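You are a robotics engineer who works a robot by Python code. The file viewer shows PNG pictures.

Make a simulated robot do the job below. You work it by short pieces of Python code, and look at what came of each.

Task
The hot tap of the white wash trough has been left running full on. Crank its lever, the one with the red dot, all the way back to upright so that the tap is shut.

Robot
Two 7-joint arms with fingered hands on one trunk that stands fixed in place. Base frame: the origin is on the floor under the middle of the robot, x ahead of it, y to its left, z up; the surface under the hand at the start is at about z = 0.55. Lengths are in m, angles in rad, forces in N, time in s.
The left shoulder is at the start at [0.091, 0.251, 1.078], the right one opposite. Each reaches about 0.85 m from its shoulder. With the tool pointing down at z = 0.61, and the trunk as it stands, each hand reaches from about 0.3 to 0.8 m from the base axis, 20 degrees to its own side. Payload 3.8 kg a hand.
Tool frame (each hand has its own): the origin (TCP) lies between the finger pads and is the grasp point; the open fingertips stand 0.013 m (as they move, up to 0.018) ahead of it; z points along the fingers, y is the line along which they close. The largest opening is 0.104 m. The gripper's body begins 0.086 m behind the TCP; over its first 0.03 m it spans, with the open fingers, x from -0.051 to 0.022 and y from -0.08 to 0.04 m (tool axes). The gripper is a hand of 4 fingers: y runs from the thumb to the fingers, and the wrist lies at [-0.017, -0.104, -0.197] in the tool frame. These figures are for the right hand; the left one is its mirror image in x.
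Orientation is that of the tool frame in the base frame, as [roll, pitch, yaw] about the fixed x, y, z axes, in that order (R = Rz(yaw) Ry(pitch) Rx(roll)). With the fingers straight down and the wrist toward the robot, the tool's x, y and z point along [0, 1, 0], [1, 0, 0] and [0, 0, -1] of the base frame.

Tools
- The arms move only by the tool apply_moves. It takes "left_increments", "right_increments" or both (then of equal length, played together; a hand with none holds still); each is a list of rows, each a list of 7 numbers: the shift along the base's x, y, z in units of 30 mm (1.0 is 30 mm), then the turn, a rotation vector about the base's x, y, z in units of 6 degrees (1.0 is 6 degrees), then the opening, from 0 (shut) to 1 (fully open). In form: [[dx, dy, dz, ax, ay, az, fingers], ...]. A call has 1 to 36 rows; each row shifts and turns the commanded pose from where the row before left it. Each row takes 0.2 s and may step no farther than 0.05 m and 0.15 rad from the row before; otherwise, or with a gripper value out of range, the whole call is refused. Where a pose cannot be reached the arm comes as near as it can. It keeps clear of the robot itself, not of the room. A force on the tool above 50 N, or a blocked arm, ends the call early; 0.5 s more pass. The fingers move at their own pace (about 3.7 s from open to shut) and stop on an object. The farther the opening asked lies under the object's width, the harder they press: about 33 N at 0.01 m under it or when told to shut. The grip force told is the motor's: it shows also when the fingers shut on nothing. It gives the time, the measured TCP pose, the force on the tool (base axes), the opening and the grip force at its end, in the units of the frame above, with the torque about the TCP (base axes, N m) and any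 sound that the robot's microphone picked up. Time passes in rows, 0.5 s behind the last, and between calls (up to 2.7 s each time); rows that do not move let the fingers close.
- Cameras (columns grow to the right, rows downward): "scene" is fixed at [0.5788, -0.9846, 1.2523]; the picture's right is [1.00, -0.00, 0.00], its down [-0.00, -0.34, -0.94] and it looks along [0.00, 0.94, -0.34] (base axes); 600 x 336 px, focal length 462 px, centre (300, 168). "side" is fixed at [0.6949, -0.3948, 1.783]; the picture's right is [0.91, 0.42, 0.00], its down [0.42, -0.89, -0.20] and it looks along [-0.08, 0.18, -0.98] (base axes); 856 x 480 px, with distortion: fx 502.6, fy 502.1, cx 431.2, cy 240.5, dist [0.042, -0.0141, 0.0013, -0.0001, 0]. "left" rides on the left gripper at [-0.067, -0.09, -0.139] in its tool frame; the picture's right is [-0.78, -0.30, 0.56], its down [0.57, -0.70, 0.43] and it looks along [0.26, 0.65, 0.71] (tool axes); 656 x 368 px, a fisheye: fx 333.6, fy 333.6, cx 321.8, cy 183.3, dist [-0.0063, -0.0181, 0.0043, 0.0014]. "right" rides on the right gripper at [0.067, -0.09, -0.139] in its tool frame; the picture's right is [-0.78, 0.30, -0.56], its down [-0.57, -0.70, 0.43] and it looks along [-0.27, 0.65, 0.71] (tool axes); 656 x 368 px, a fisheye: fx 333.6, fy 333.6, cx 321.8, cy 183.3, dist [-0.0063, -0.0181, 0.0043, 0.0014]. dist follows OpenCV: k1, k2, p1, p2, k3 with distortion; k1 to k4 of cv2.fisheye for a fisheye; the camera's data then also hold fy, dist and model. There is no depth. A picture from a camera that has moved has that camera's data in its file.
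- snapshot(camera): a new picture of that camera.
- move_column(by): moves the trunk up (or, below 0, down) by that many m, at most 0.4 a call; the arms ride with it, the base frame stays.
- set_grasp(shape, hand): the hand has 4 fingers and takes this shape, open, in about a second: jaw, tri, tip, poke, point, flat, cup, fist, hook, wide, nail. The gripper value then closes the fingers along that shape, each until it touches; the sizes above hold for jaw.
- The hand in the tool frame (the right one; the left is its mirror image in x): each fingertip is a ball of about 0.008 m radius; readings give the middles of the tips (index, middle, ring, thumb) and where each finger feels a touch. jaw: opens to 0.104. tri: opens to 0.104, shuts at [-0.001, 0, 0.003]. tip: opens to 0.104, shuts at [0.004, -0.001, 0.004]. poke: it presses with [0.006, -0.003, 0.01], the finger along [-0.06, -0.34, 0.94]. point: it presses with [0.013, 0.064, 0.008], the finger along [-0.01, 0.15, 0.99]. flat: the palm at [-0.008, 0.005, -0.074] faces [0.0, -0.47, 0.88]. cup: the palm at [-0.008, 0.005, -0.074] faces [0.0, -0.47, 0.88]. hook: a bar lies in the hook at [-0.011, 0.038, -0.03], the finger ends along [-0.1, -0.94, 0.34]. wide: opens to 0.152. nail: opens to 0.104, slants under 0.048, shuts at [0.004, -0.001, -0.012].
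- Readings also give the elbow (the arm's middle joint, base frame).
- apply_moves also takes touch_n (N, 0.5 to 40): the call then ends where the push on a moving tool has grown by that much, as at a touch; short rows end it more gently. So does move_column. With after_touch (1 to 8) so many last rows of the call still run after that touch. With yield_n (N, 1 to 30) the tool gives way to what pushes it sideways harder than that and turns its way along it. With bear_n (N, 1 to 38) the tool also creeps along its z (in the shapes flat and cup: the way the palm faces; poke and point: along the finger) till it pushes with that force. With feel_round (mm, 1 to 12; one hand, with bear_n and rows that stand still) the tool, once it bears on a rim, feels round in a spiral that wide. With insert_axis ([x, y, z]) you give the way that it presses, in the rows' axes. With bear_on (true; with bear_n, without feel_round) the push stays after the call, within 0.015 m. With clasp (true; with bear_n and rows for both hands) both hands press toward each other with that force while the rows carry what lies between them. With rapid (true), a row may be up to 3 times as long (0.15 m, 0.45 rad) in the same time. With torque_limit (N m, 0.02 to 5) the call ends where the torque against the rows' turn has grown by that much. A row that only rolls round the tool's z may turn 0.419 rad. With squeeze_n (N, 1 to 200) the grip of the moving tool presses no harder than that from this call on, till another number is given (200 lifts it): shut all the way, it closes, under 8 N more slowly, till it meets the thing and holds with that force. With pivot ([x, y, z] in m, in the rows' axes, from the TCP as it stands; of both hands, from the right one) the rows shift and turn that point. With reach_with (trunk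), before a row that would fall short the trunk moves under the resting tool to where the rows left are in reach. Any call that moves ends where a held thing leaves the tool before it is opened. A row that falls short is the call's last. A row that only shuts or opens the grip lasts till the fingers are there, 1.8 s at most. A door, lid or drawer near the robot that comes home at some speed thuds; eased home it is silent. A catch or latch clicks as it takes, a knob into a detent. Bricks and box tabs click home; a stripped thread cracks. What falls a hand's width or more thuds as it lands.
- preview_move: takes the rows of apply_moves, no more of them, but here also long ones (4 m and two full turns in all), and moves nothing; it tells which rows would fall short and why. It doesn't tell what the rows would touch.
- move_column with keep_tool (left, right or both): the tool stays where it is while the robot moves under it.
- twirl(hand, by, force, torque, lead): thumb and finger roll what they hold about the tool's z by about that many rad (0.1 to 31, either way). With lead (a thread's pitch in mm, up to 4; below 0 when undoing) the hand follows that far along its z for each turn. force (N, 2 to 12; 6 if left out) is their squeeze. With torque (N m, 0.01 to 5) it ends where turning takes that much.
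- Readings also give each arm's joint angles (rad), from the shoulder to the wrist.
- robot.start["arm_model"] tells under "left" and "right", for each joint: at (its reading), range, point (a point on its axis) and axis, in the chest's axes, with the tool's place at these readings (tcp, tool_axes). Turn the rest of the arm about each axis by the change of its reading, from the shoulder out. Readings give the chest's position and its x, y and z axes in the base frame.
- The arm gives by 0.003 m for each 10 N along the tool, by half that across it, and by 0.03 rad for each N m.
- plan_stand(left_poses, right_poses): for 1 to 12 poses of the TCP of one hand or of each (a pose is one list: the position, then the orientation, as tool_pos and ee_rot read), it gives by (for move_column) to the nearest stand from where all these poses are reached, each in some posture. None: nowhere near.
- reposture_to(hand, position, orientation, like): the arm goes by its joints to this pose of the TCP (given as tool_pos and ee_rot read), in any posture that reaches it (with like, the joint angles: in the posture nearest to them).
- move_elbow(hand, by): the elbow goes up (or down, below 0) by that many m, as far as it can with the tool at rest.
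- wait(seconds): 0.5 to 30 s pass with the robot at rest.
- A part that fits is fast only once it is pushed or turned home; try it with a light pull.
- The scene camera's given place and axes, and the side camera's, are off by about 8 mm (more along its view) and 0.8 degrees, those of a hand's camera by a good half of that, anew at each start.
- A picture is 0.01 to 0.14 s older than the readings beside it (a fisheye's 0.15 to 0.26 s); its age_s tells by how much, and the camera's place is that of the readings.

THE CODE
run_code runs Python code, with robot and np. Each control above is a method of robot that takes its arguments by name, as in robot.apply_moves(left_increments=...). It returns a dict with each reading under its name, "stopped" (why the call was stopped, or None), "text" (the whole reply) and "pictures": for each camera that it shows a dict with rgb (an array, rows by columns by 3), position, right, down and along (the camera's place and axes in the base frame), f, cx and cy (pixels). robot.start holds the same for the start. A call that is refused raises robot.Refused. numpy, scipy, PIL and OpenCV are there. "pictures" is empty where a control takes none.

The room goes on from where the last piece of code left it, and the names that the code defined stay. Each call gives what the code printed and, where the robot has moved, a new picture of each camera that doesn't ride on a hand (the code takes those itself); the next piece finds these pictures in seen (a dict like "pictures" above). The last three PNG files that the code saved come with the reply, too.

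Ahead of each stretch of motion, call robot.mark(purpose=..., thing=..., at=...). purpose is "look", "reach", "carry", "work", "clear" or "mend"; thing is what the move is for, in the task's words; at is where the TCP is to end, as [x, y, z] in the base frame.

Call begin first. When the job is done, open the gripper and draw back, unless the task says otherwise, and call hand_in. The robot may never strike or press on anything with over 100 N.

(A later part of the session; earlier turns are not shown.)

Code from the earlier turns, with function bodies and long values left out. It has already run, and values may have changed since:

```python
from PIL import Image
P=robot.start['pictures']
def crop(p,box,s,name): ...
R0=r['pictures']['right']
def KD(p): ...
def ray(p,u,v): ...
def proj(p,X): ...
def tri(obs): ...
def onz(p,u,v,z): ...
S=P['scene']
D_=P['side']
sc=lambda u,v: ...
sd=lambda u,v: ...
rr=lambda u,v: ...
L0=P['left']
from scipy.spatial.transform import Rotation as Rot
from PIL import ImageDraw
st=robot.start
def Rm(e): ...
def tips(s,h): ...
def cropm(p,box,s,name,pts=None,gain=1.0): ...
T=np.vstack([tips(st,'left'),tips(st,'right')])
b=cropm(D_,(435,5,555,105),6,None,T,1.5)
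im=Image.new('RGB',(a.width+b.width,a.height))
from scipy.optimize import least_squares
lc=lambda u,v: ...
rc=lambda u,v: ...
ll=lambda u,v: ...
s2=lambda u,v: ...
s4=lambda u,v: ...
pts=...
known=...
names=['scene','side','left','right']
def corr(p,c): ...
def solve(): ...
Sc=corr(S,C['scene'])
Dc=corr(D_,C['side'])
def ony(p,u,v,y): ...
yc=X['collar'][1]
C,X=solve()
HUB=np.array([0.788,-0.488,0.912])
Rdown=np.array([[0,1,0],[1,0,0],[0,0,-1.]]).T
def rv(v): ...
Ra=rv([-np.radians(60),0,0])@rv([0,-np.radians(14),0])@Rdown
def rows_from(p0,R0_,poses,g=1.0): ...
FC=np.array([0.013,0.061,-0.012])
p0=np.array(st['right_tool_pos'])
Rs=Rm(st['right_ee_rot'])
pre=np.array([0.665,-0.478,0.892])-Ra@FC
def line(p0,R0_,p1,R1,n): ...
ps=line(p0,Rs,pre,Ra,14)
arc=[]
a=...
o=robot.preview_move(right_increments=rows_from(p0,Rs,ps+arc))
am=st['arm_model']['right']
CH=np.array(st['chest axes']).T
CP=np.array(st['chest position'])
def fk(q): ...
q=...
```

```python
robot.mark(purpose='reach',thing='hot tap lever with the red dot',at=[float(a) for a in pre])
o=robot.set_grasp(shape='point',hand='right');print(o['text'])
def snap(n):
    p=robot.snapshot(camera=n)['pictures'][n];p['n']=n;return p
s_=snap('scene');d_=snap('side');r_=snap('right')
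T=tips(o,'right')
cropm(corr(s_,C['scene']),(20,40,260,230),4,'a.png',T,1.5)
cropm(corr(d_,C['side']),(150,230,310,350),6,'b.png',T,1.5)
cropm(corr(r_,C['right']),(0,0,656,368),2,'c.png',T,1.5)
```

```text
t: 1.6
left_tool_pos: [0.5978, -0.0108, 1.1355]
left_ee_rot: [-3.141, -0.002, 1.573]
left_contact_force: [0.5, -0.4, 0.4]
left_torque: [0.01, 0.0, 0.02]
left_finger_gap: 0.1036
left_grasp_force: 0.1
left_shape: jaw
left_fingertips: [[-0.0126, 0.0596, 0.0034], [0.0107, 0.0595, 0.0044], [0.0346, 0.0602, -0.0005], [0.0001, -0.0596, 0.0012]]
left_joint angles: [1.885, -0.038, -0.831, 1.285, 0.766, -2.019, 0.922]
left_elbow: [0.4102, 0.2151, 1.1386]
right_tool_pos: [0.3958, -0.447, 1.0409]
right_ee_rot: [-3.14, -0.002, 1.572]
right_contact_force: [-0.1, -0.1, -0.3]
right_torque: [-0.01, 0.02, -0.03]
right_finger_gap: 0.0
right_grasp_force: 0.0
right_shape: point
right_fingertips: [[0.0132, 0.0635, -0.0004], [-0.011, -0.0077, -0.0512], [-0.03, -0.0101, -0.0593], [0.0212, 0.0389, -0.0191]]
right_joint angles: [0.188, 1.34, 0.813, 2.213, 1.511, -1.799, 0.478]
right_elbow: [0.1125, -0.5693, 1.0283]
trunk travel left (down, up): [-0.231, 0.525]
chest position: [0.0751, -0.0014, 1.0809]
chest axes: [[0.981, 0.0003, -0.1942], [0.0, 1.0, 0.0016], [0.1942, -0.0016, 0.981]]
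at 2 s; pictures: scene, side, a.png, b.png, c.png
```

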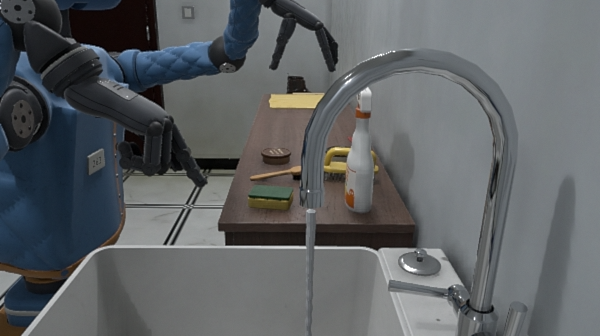

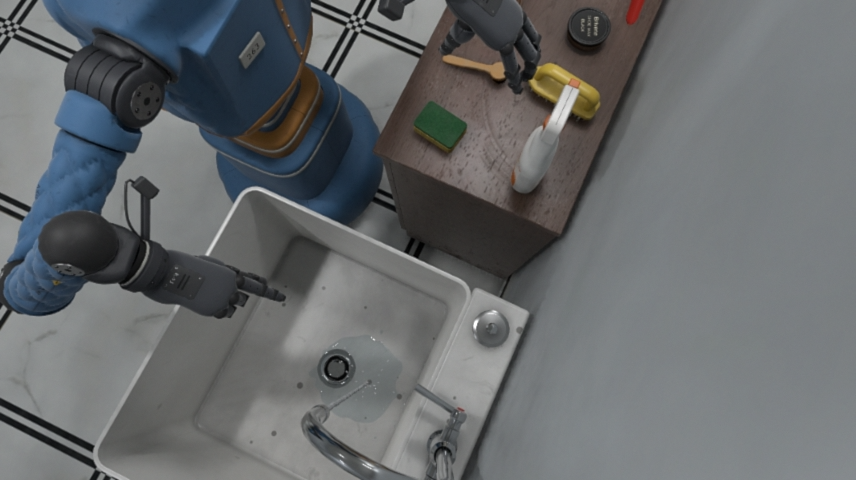

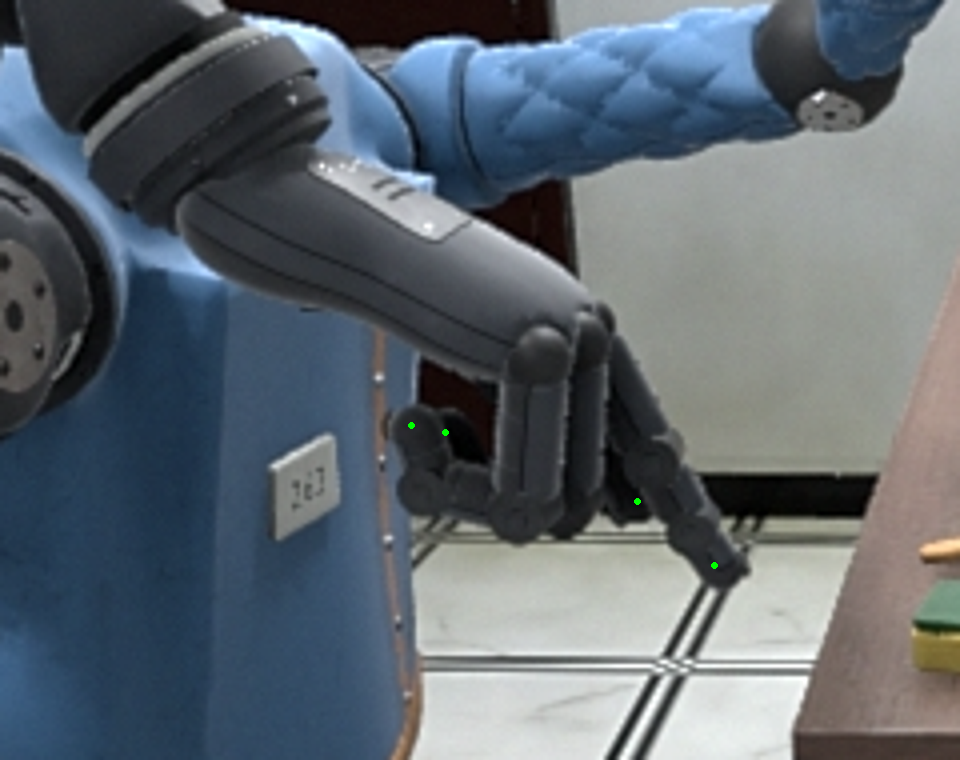

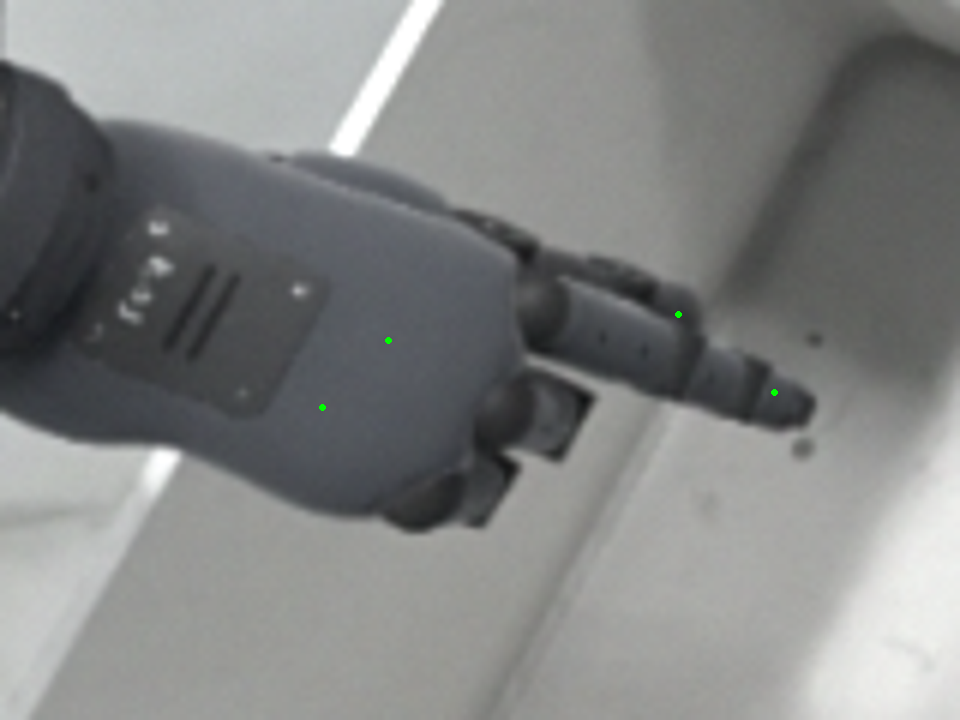

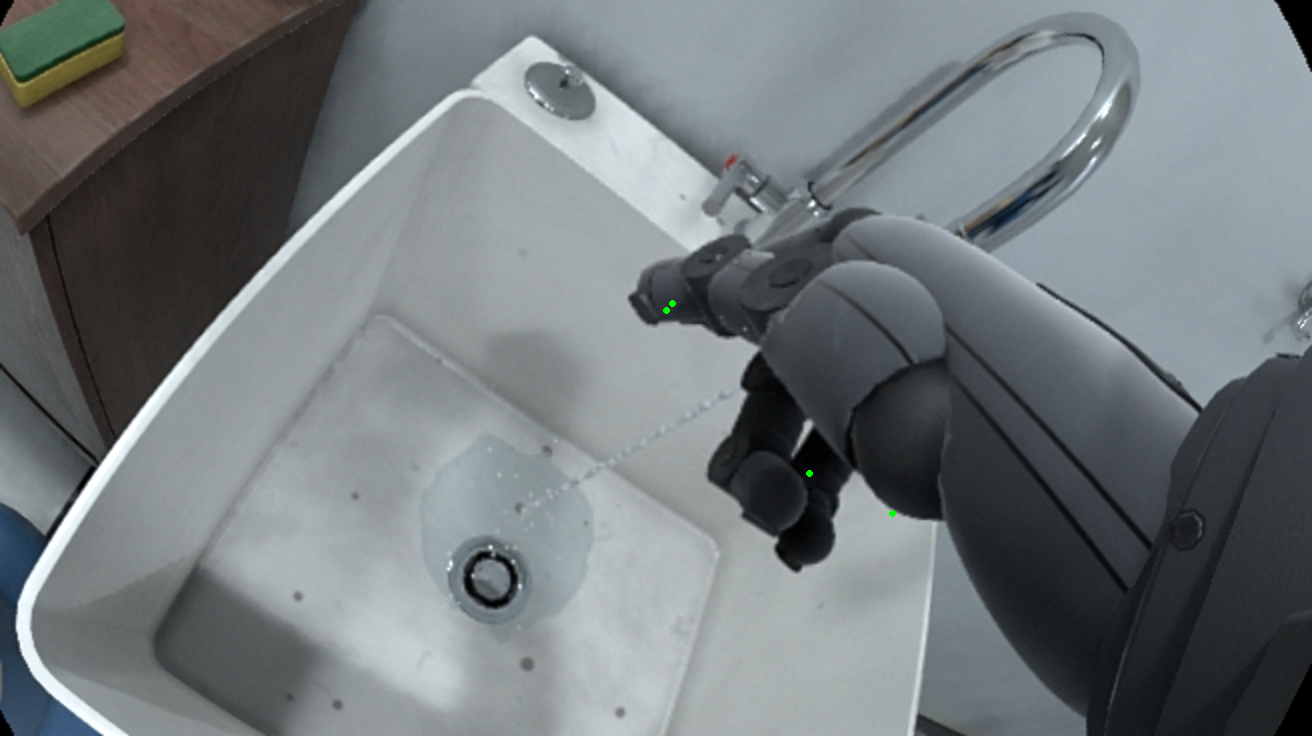

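```python
Ra=rv([-np.radians(60),0,0])@Rdown
FC=np.array([0.013,0.0575,-0.0105])
YL=-0.4795
def arcpose(a,rad=.069):
    Q=rv([0,np.radians(18)*(a+17)/95,0])@Ra
    f=np.array([HUB[0]-rad*np.cos(np.radians(a)),YL,HUB[2]+rad*np.sin(np.radians(a))])
    return f-Q@FC,Q
p0=np.array(o['right_tool_pos']);Rs=Rm(o['right_ee_rot'])
pre=np.array([0.672,YL,0.893])-Ra@FC
ps=line(p0,Rs,pre,Ra,13)
print(robot.preview_move(right_increments=rows_from(p0,Rs,ps+[arcpose(a) for a in np.linspace(-17,82,12)]))['text'])
robot.mark(purpose='reach',thing='hot tap lever with the red dot',at=[float(a) for a in pre])
o=robot.apply_moves(right_increments=rows_from(p0,Rs,ps));print(o['text'])
cmd=ps[-1]
def show(o,extra=[]):
    global s_,d_,r_,l_
    s_=snap('scene');d_=snap('side');r_=snap('right');l_=snap('left')
    T=np.vstack([tips(o,'right')[[0,3]],X['red']]+extra)
    cropm(corr(s_,C['scene']),(280,186,560,336),4,'a.png',T,1.3)
    a=cropm(corr(d_,C['side']),(360,340,500,480),5,None,T,1.3);b=cropm(corr(l_,C['left']),(556,0,656,100),7,None,T,1.3)
    im=Image.new('RGB',(a.width+b.width,a.height));im.paste(a,(0,0));im.paste(b,(a.width,0));im.save('b.png')
    cropm(corr(r_,C['right']),(0,0,656,368),2,'c.png',T,1.3)
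show(o,[X['tip']])
```

```text
every row is in reach
right fingertips at the last pose, as now bent (base frame): [[0.783, -0.488, 0.975], [0.73, -0.455, 1.042], [0.734, -0.458, 1.062], [0.76, -0.467, 0.986]]
t: 4.7
left_tool_pos: [0.597, -0.0114, 1.137]
left_ee_rot: [-3.141, -0.004, 1.573]
left_contact_force: [0.7, -0.5, 0.6]
left_torque: [-0.01, -0.02, -0.02]
left_finger_gap: 0.1036
left_grasp_force: 0.1
left_shape: jaw
left_fingertips: [[-0.0126, 0.0596, 0.0034], [0.0107, 0.0595, 0.0044], [0.0346, 0.0602, -0.0005], [0.0001, -0.0596, 0.0012]]
left_joint angles: [1.885, -0.04, -0.831, 1.286, 0.766, -2.021, 0.925]
left_elbow: [0.4051, 0.2173, 1.1374]
right_tool_pos: [0.6157, -0.4952, 0.9007]
right_ee_rot: [3.139, 1.047, 1.569]
right_contact_force: [-0.3, -0.5, 0.5]
right_torque: [0.0, 0.0, -0.03]
right_finger_gap: 0.0
right_grasp_force: 0.1
right_shape: point
right_fingertips: [[0.013, 0.0624, 0.0], [-0.012, -0.007, -0.0563], [-0.0299, -0.0101, -0.0613], [0.0175, 0.0302, -0.0265]]
right_joint angles: [-0.784, 2.374, 0.503, 1.82, 0.651, -1.314, 0.962]
right_elbow: [0.3051, -0.4688, 1.1943]
right joints allow a turn about the tool's z of: [1.047, -1.92]
trunk travel left (down, up): [-0.231, 0.525]
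chest position: [0.0747, -0.0013, 1.0804]
chest axes: [[0.981, 0.0003, -0.1942], [0.0, 1.0, 0.0014], [0.1942, -0.0014, 0.981]]
at 5 s; pictures: scene, side, a.png, b.png, c.png
```

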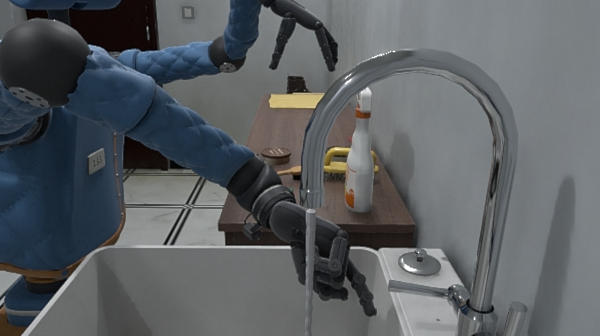

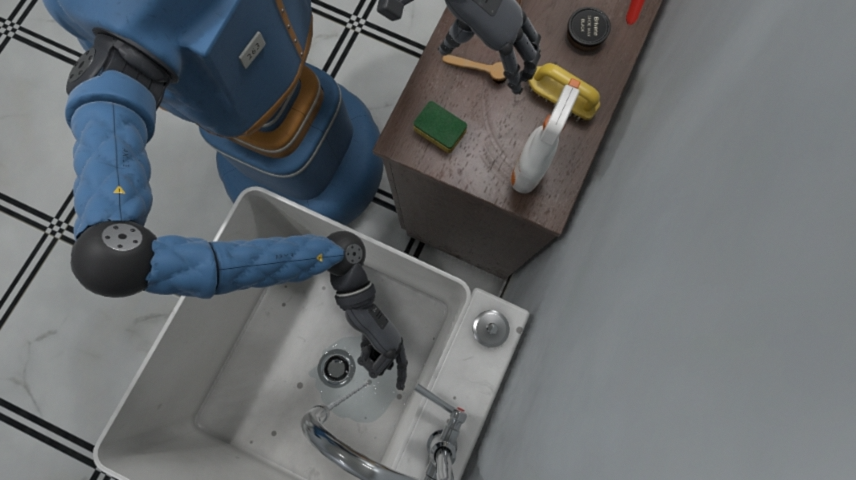

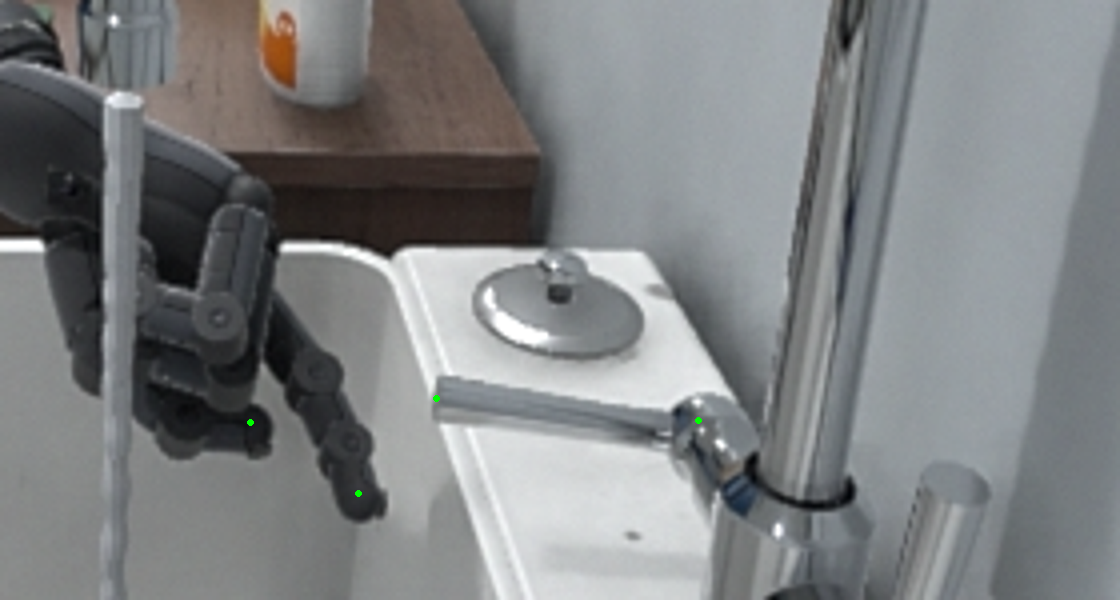

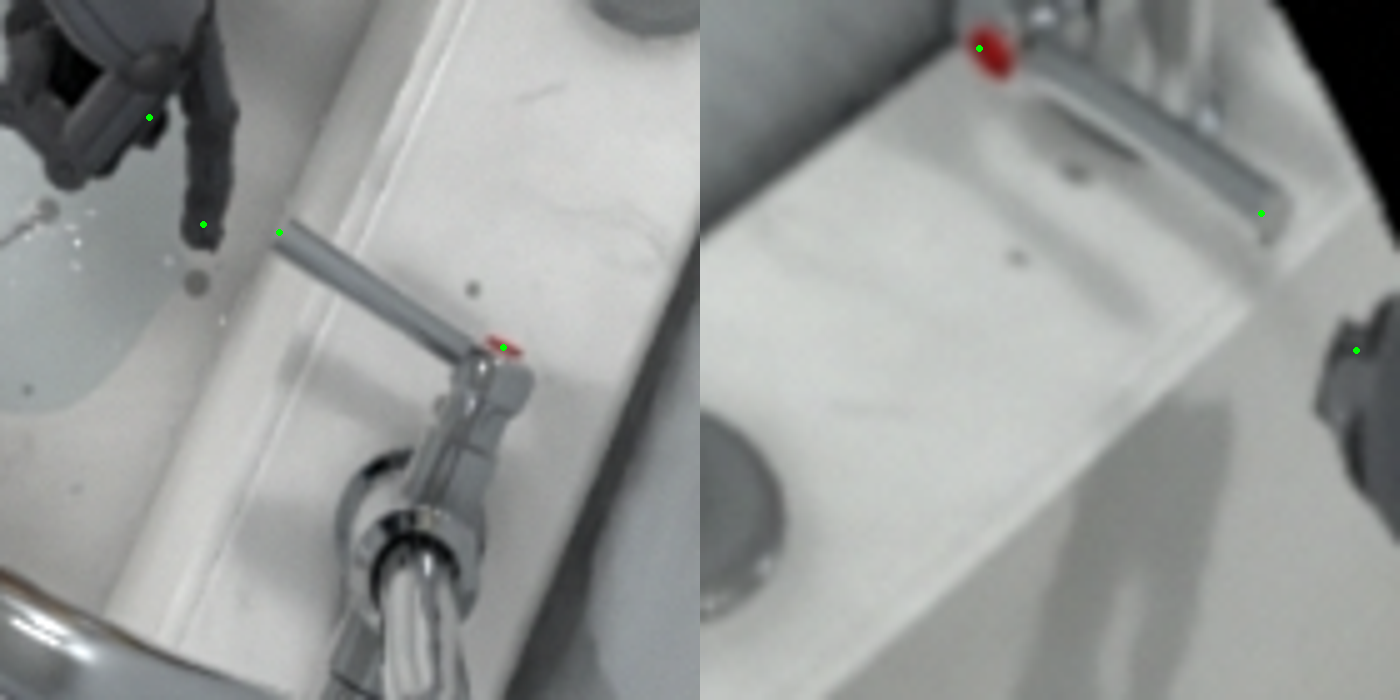

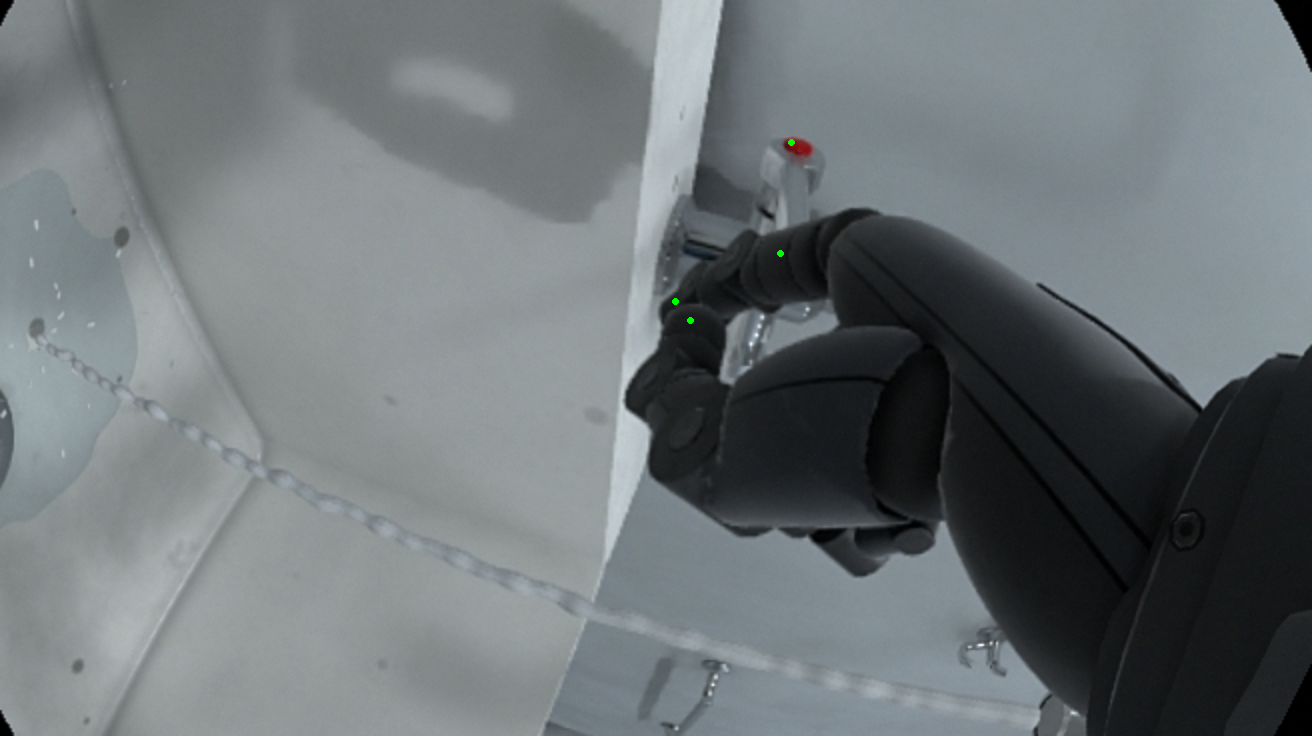

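```python
YL=-0.482
def cur(o): return np.array(o['right_tool_pos']),Rm(o['right_ee_rot'])
def brief(o): print('\n'.join(l for l in o['text'].split('\n') if not l.startswith(('left','chest','trunk'))))
p1,R1=arcpose(-17.5)
ps=line(*cmd,p1,R1,4)
robot.mark(purpose='reach',thing='hot tap lever with the red dot',at=[float(a) for a in p1])
o=robot.apply_moves(right_increments=rows_from(*cmd,ps));brief(o);cmd=ps[-1]
if np.linalg.norm(o['right_contact_force'])<3 and not o['stopped']:
    ps=[arcpose(a) for a in np.linspace(-17.5,58,20)[1:]]
    robot.mark(purpose='work',thing='hot tap lever with the red dot',at=[float(a) for a in ps[-1][0]])
    o=robot.apply_moves(right_increments=rows_from(*cmd,ps),touch_n=20);brief(o);cmd=ps[-1];print(cmd[0])
show(o)
```

```text
t: 6.8
right_tool_pos: [0.6645, -0.498, 0.9006]
right_ee_rot: [-3.138, 1.051, 1.574]
right_contact_force: [-0.1, 0.3, 0.0]
right_torque: [0.04, 0.0, -0.05]
right_finger_gap: 0.0
right_grasp_force: 0.1
right_shape: point
right_fingertips: [[0.013, 0.0624, 0.0], [-0.012, -0.007, -0.0563], [-0.0299, -0.0101, -0.0613], [0.0175, 0.0302, -0.0265]]
right_joint angles: [-0.906, 2.428, 0.614, 1.595, 0.686, -1.239, 0.859]
right_elbow: [0.3313, -0.4497, 1.1718]
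right joints allow a turn about the tool's z of: [0.698, -1.396]
t: 11.4
right_tool_pos: [0.697, -0.497, 0.9925]
right_ee_rot: [-2.66, 0.996, 1.985]
right_contact_force: [-4.4, 0.7, -1.8]
right_torque: [-0.05, 0.14, 0.14]
right_finger_gap: 0.0962
right_grasp_force: 0.1
right_shape: point
right_fingertips: [[0.0132, 0.0623, 0.0002], [-0.012, -0.007, -0.0563], [-0.0299, -0.0101, -0.0613], [0.0175, 0.0302, -0.0265]]
right_touch: [[0.0093, 0.0672, -0.0188], -, -, -]
right_joint angles: [-0.852, 2.525, 0.768, 1.257, 1.08, -1.236, 0.232]
right_elbow: [0.3395, -0.4189, 1.1949]
right joints allow a turn about the tool's z of: [0.873, -0.524]
[ 0.69717001 -0.49759327  0.99045521]
at 12 s; pictures: scene, side, a.png, b.png, c.png
```

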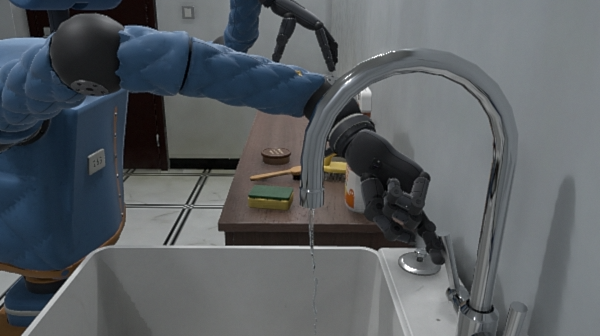

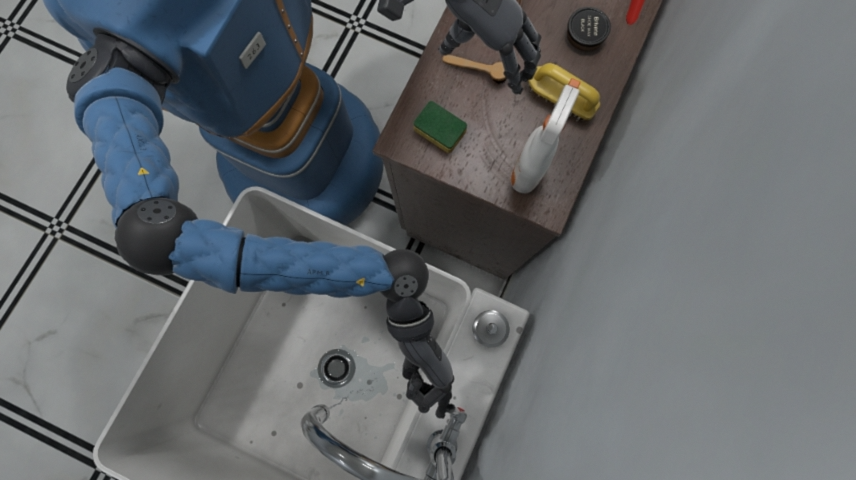

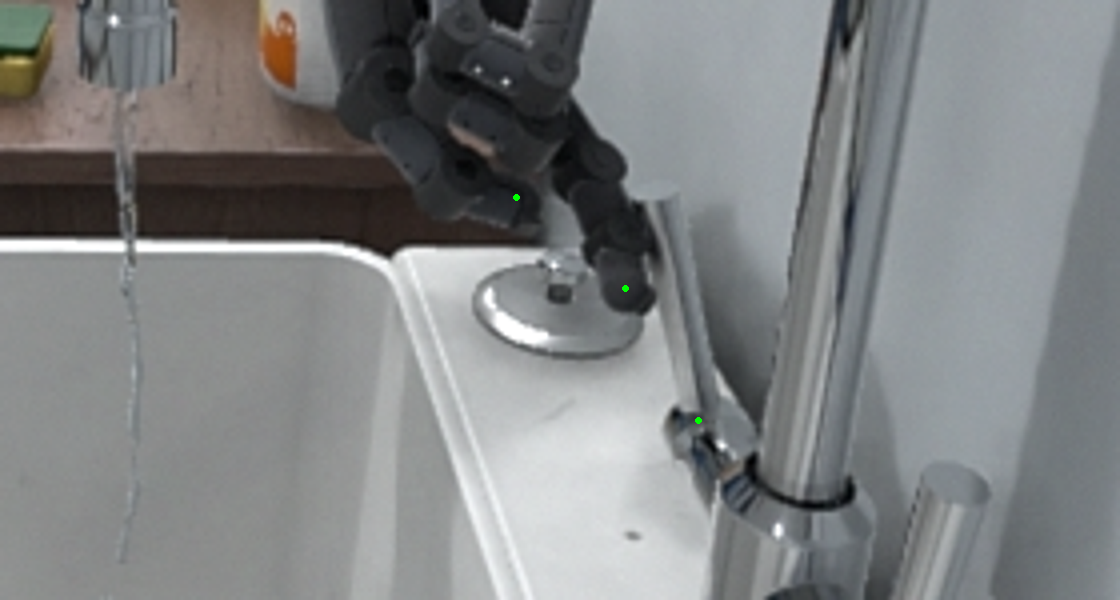

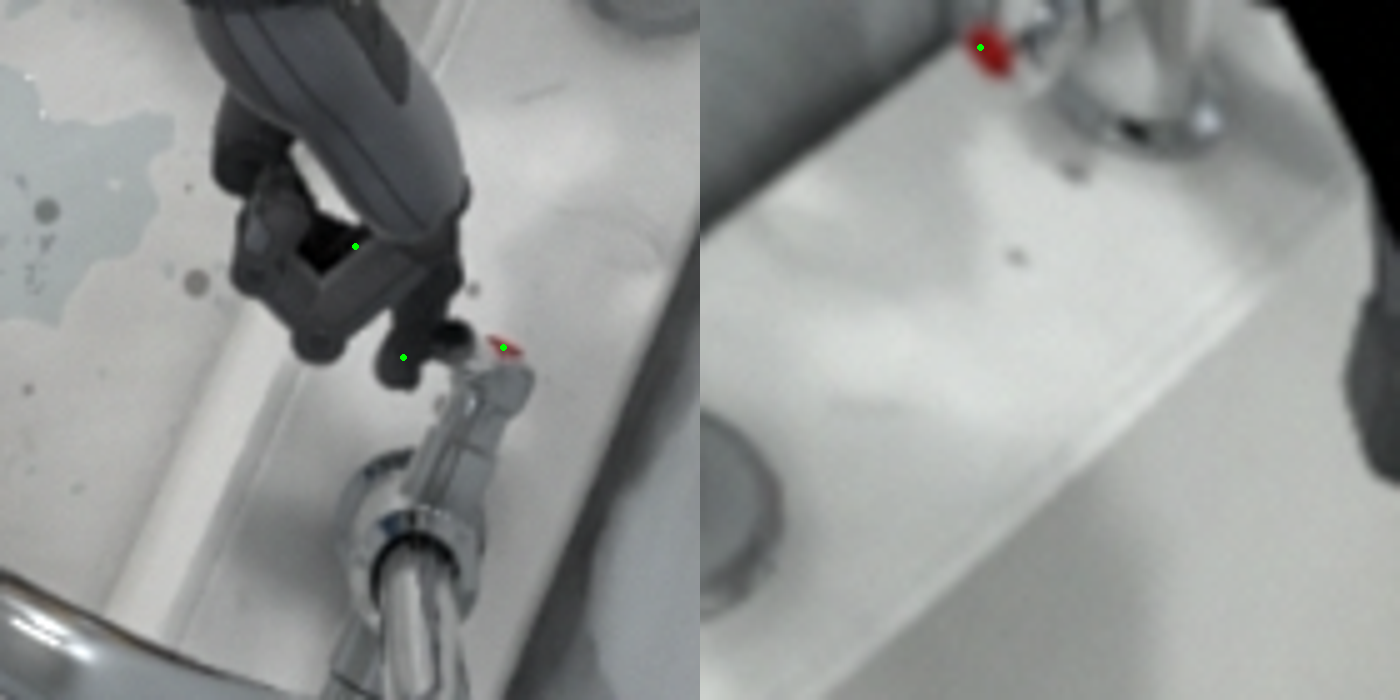

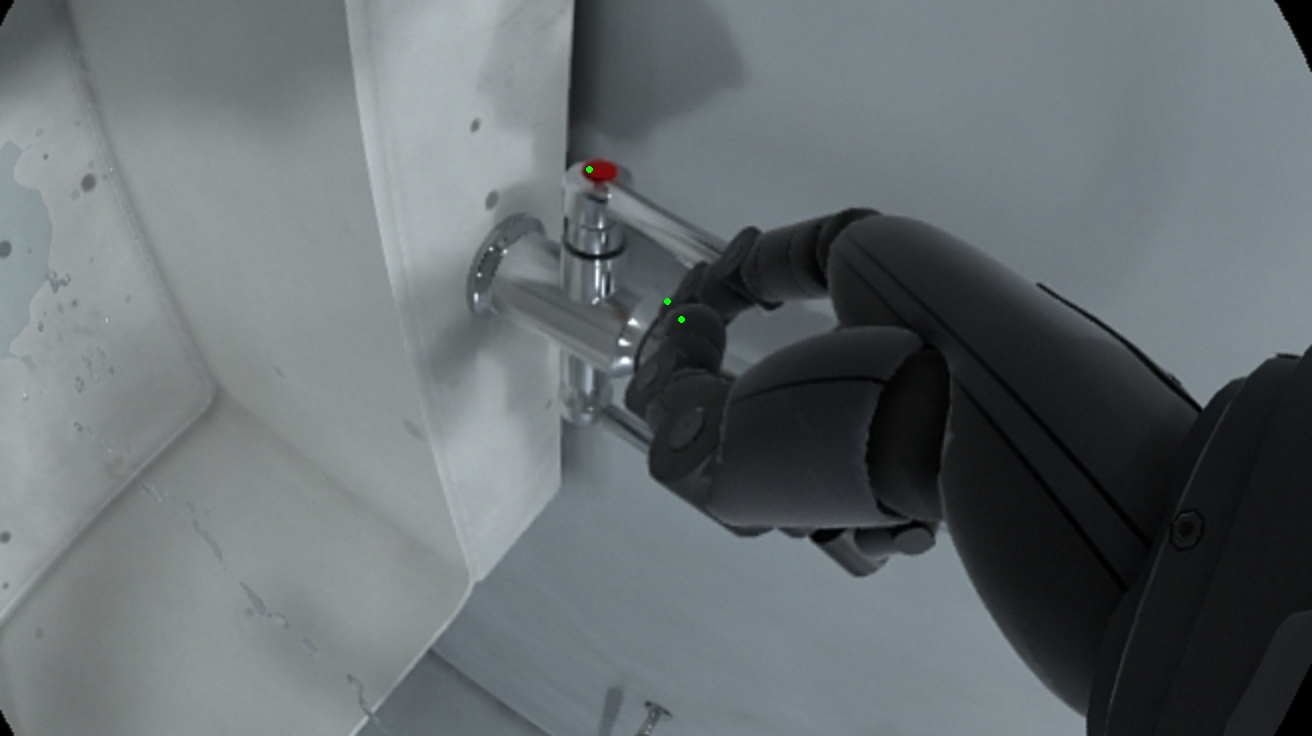

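```python
print('tip now',ony(Sc,280+655/4-.5,186+191/4-.5,-0.4774))
A=np.linspace(58,85,13)[1:]
ps=[arcpose(a,.069-.002*(a-58)/27) for a in A]
print(robot.preview_move(right_increments=rows_from(*cmd,ps))['text'])
robot.mark(purpose='work',thing='hot tap lever with the red dot',at=[float(a) for a in arcpose(80,.0675)[0]])
o=robot.apply_moves(right_increments=rows_from(*cmd,ps),touch_n=7);brief(o);print(ps[-1][0])
show(o,[np.array([0.788,-0.4774,0.998])])
```

```text
tip now [ 0.7648 -0.4774  0.9919]
right hand would fall short: row 12 (row 12: joint 1, 2 at its end (1 is at the shoulder); short by 0.004 m and 0.017 rad; another posture of the arm reaches the last pose; with reach_with the robot looks for a place from which the rows are in reach)
right fingertips at the last pose, as now bent (base frame): [[0.785, -0.49, 0.974], [0.735, -0.453, 1.043], [0.739, -0.458, 1.062], [0.757, -0.465, 0.993]]
t: 17.6
right_tool_pos: [0.7186, -0.4992, 1.005]
right_ee_rot: [-2.544, 0.966, 2.083]
right_contact_force: [-9.9, 0.4, -0.5]
right_torque: [-0.01, 0.22, 0.28]
right_finger_gap: 0.0962
right_grasp_force: 0.1
right_shape: point
right_fingertips: [[0.0133, 0.0612, 0.0002], [-0.012, -0.007, -0.0563], [-0.0299, -0.0101, -0.0613], [0.0175, 0.0302, -0.0265]]
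right_touch: [[0.0117, 0.0664, -0.0183], -, -, -]
right_joint angles: [-1.066, 2.538, 1.169, 1.016, 0.939, -1.363, -0.052]
right_elbow: [0.3644, -0.4107, 1.1521]
right joints allow a turn about the tool's z of: [0.524, 0.0]
stopped in row 11 (right hand): the force on the tool changed by as much as was asked; the commanded pose now lies on the row's line, as far along as the tool got
[ 0.72988919 -0.49759327  1.0034443 ]
at 18 s; pictures: scene, side, a.png, b.png, c.png
```

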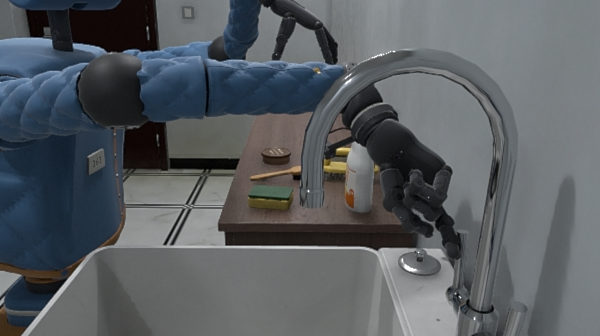

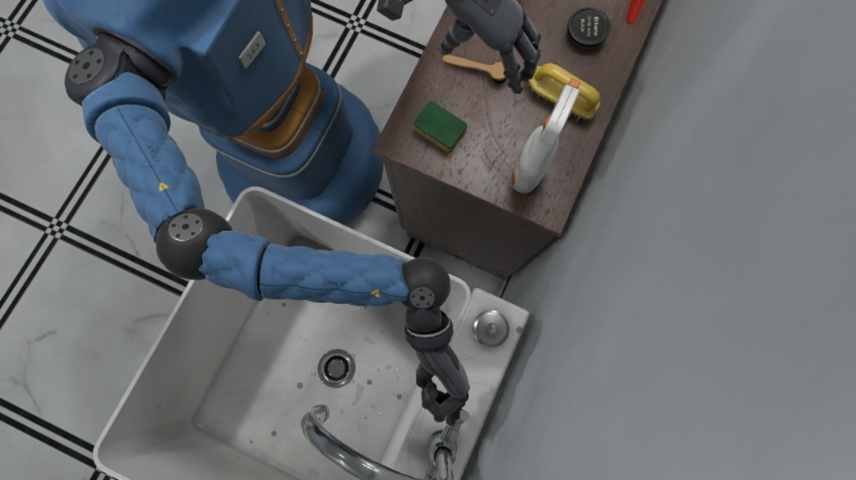

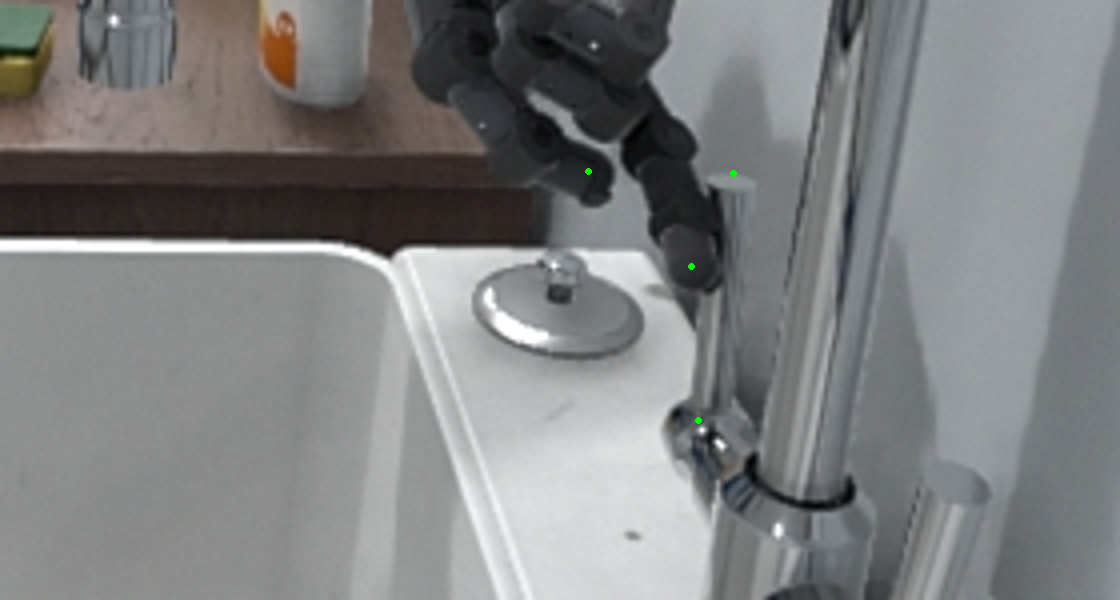

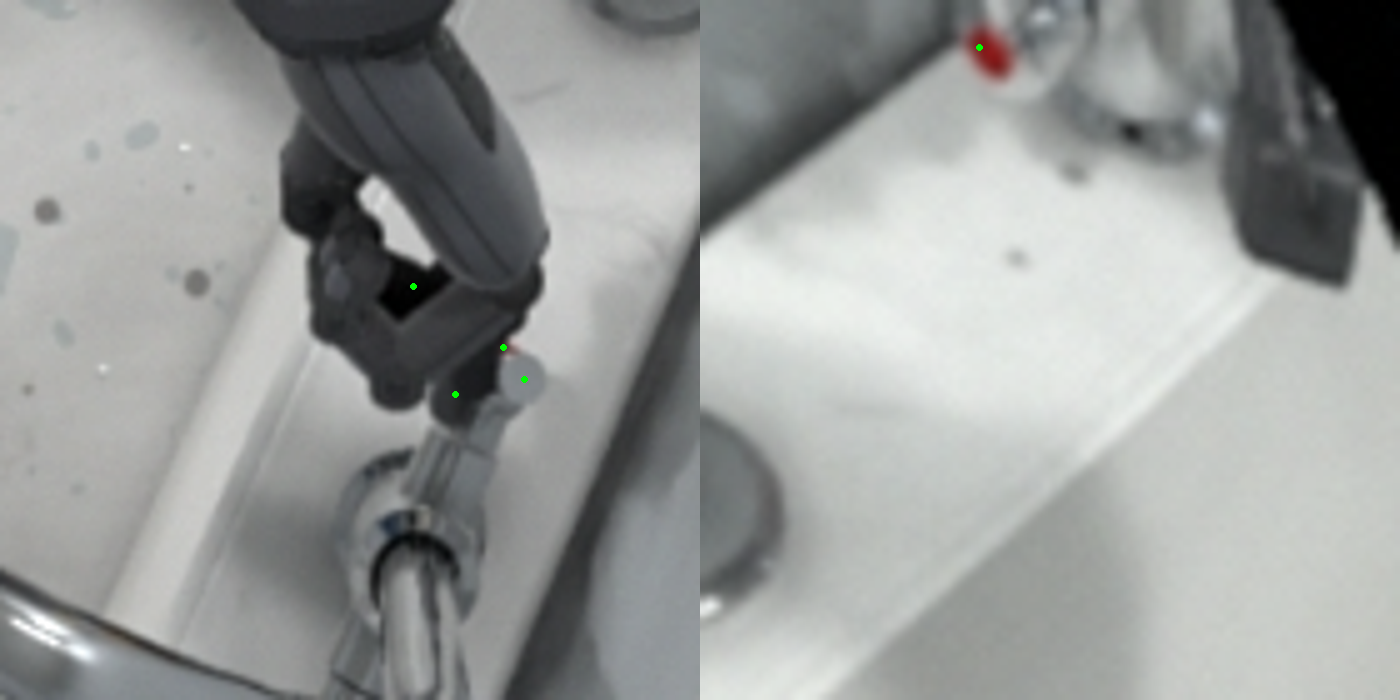

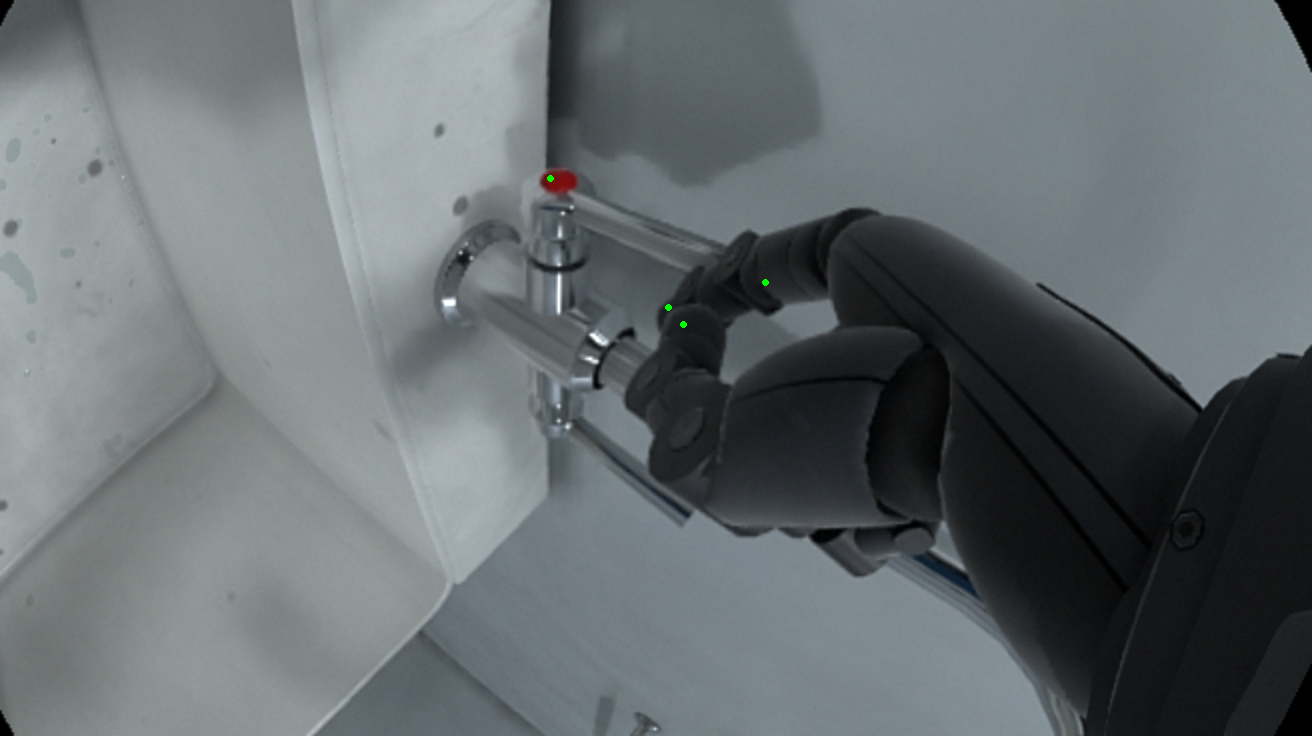

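```python
tp=tri([(Sc,280+731/4-.5,186+183/4-.5),(Dc,360+522/5-.5,340+378/5-.5)]);print(tp, X['hub'],X['red'],X['collar'])
print('lean from upright, deg',np.degrees(np.arctan2(tp[0][0]-X['red'][0],tp[0][2]-X['red'][2])))
line_=[[0.7876,-0.488+.0106*t,0.911+.085*t] for t in np.linspace(0,1,6)]+[[0.7876,-0.617-.0106*t,0.911+.085*t] for t in np.linspace(.5,1,4)]+[[0.7876,-0.5527,z] for z in np.linspace(.95,1.03,5)]
cropm(corr(s_,C['scene']),(425,215,545,336),8,'a.png',line_,1.3)
p0,Rs=cur(o)
Rb=rv([-np.radians(35),0,0])@Rdown
pb=np.array([0.51,-0.44,1.03])
ps=line(p0,Rs,pb,Rb,10)
print(robot.preview_move(right_increments=rows_from(p0,Rs,ps))['text'])
for p,Q in ps: print((p+Q@[0.013,0.062,0]).round(3),(p+Q@[-0.045,0.022,-0.02]).round(3),(p+Q@[-0.017,-0.104,-0.197]).round(3))
```

```text
(array([ 0.7879, -0.477 ,  0.9946]), [0.0002, 0.0002]) [ 0.78775001 -0.48831535  0.91387202] [ 0.78740358 -0.47950108  0.91108827] [ 0.78790422 -0.55267434  0.94264242]
lean from upright, deg 0.3405788906862909
every row is in reach
right fingertips at the last pose, as now bent (base frame): [[0.573, -0.426, 1.021], [0.505, -0.414, 1.081], [0.502, -0.427, 1.096], [0.542, -0.407, 1.04]]
[ 0.761 -0.488  0.977] [ 0.741 -0.502  1.047] [ 0.64  -0.337  1.15 ]
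[ 0.743 -0.482  0.981] [ 0.721 -0.498  1.049] [ 0.619 -0.337  1.156]
[ 0.722 -0.475  0.986] [ 0.698 -0.494  1.053] [ 0.593 -0.337  1.163]
[ 0.699 -0.468  0.992] [ 0.672 -0.489  1.056] [ 0.564 -0.337  1.171]
[ 0.674 -0.46   0.998] [ 0.644 -0.485  1.06 ] [ 0.533 -0.337  1.178]
[ 0.649 -0.452  1.004] [ 0.616 -0.48   1.063] [ 0.502 -0.338  1.185]
[ 0.625 -0.445  1.01 ] [ 0.59  -0.475  1.066] [ 0.472 -0.339  1.191]
[ 0.603 -0.438  1.015] [ 0.566 -0.471  1.069] [ 0.445 -0.34   1.195]
[ 0.585 -0.433  1.019] [ 0.546 -0.468  1.071] [ 0.422 -0.34   1.199]
[ 0.572 -0.429  1.023] [ 0.532 -0.465  1.072] [ 0.406 -0.341  1.201]
at 18 s; pictures: scene, side, a.png
```

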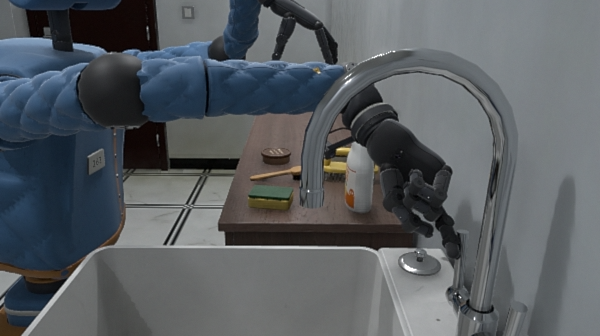

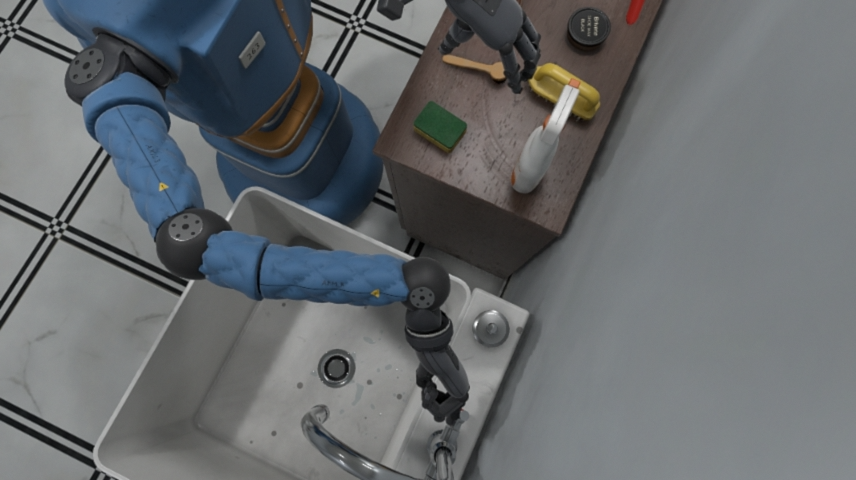

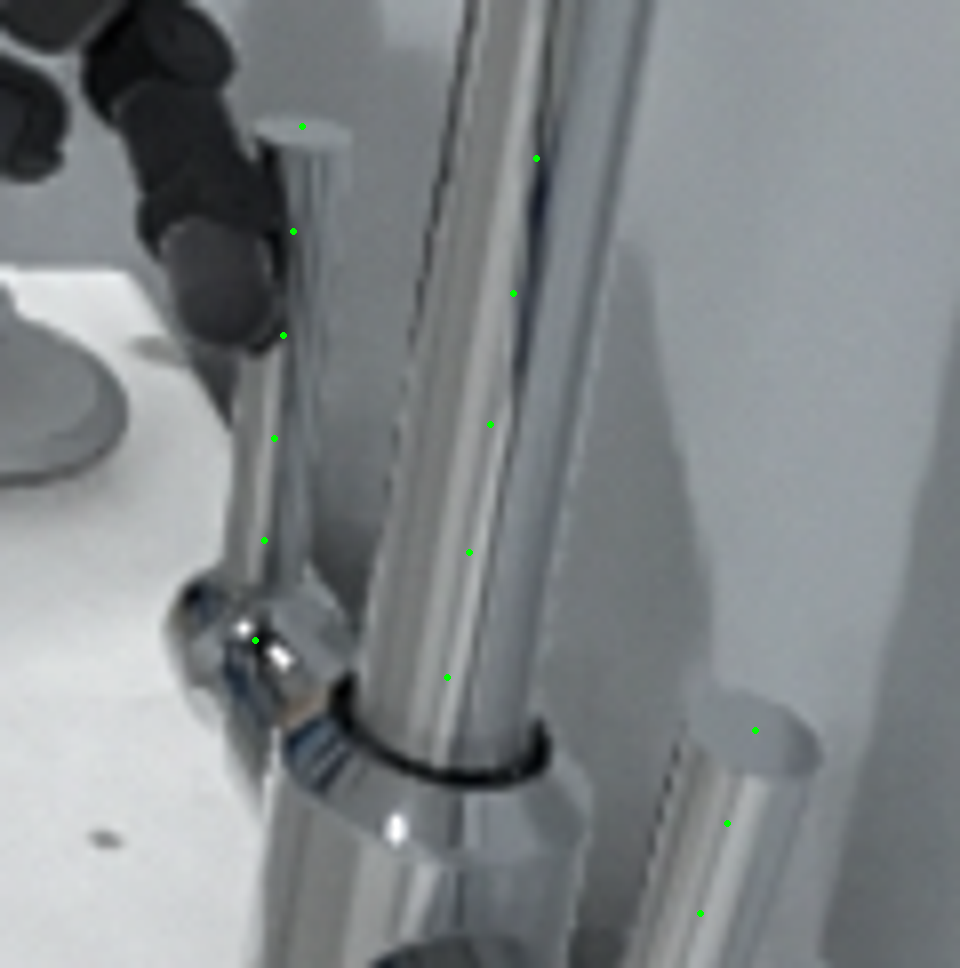

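```python
pb=np.array([0.52,-0.43,1.03])
ps=line(p0,Rs,pb,Rb,10)
robot.mark(purpose='clear',thing='hot tap lever with the red dot',at=[float(a) for a in pb])
o=robot.apply_moves(right_increments=rows_from(p0,Rs,ps));brief(o)
show(o,[tp[0]])
```

```text
t: 20.1
right_tool_pos: [0.523, -0.4273, 1.0291]
right_ee_rot: [3.139, 0.609, 1.568]
right_contact_force: [0.0, 0.4, 0.1]
right_torque: [-0.01, -0.01, -0.02]
right_finger_gap: 0.0962
right_grasp_force: 0.0
right_shape: point
right_fingertips: [[0.0128, 0.0625, -0.0002], [-0.012, -0.007, -0.0563], [-0.0299, -0.0101, -0.0613], [0.0175, 0.0302, -0.0265]]
right_joint angles: [-0.742, 1.936, 1.26, 2.129, 1.045, -1.646, 0.613]
right_elbow: [0.209, -0.54, 1.1554]
right joints allow a turn about the tool's z of: [1.396, -2.443]
at 20 s; pictures: scene, side, a.png, b.png, c.png
```

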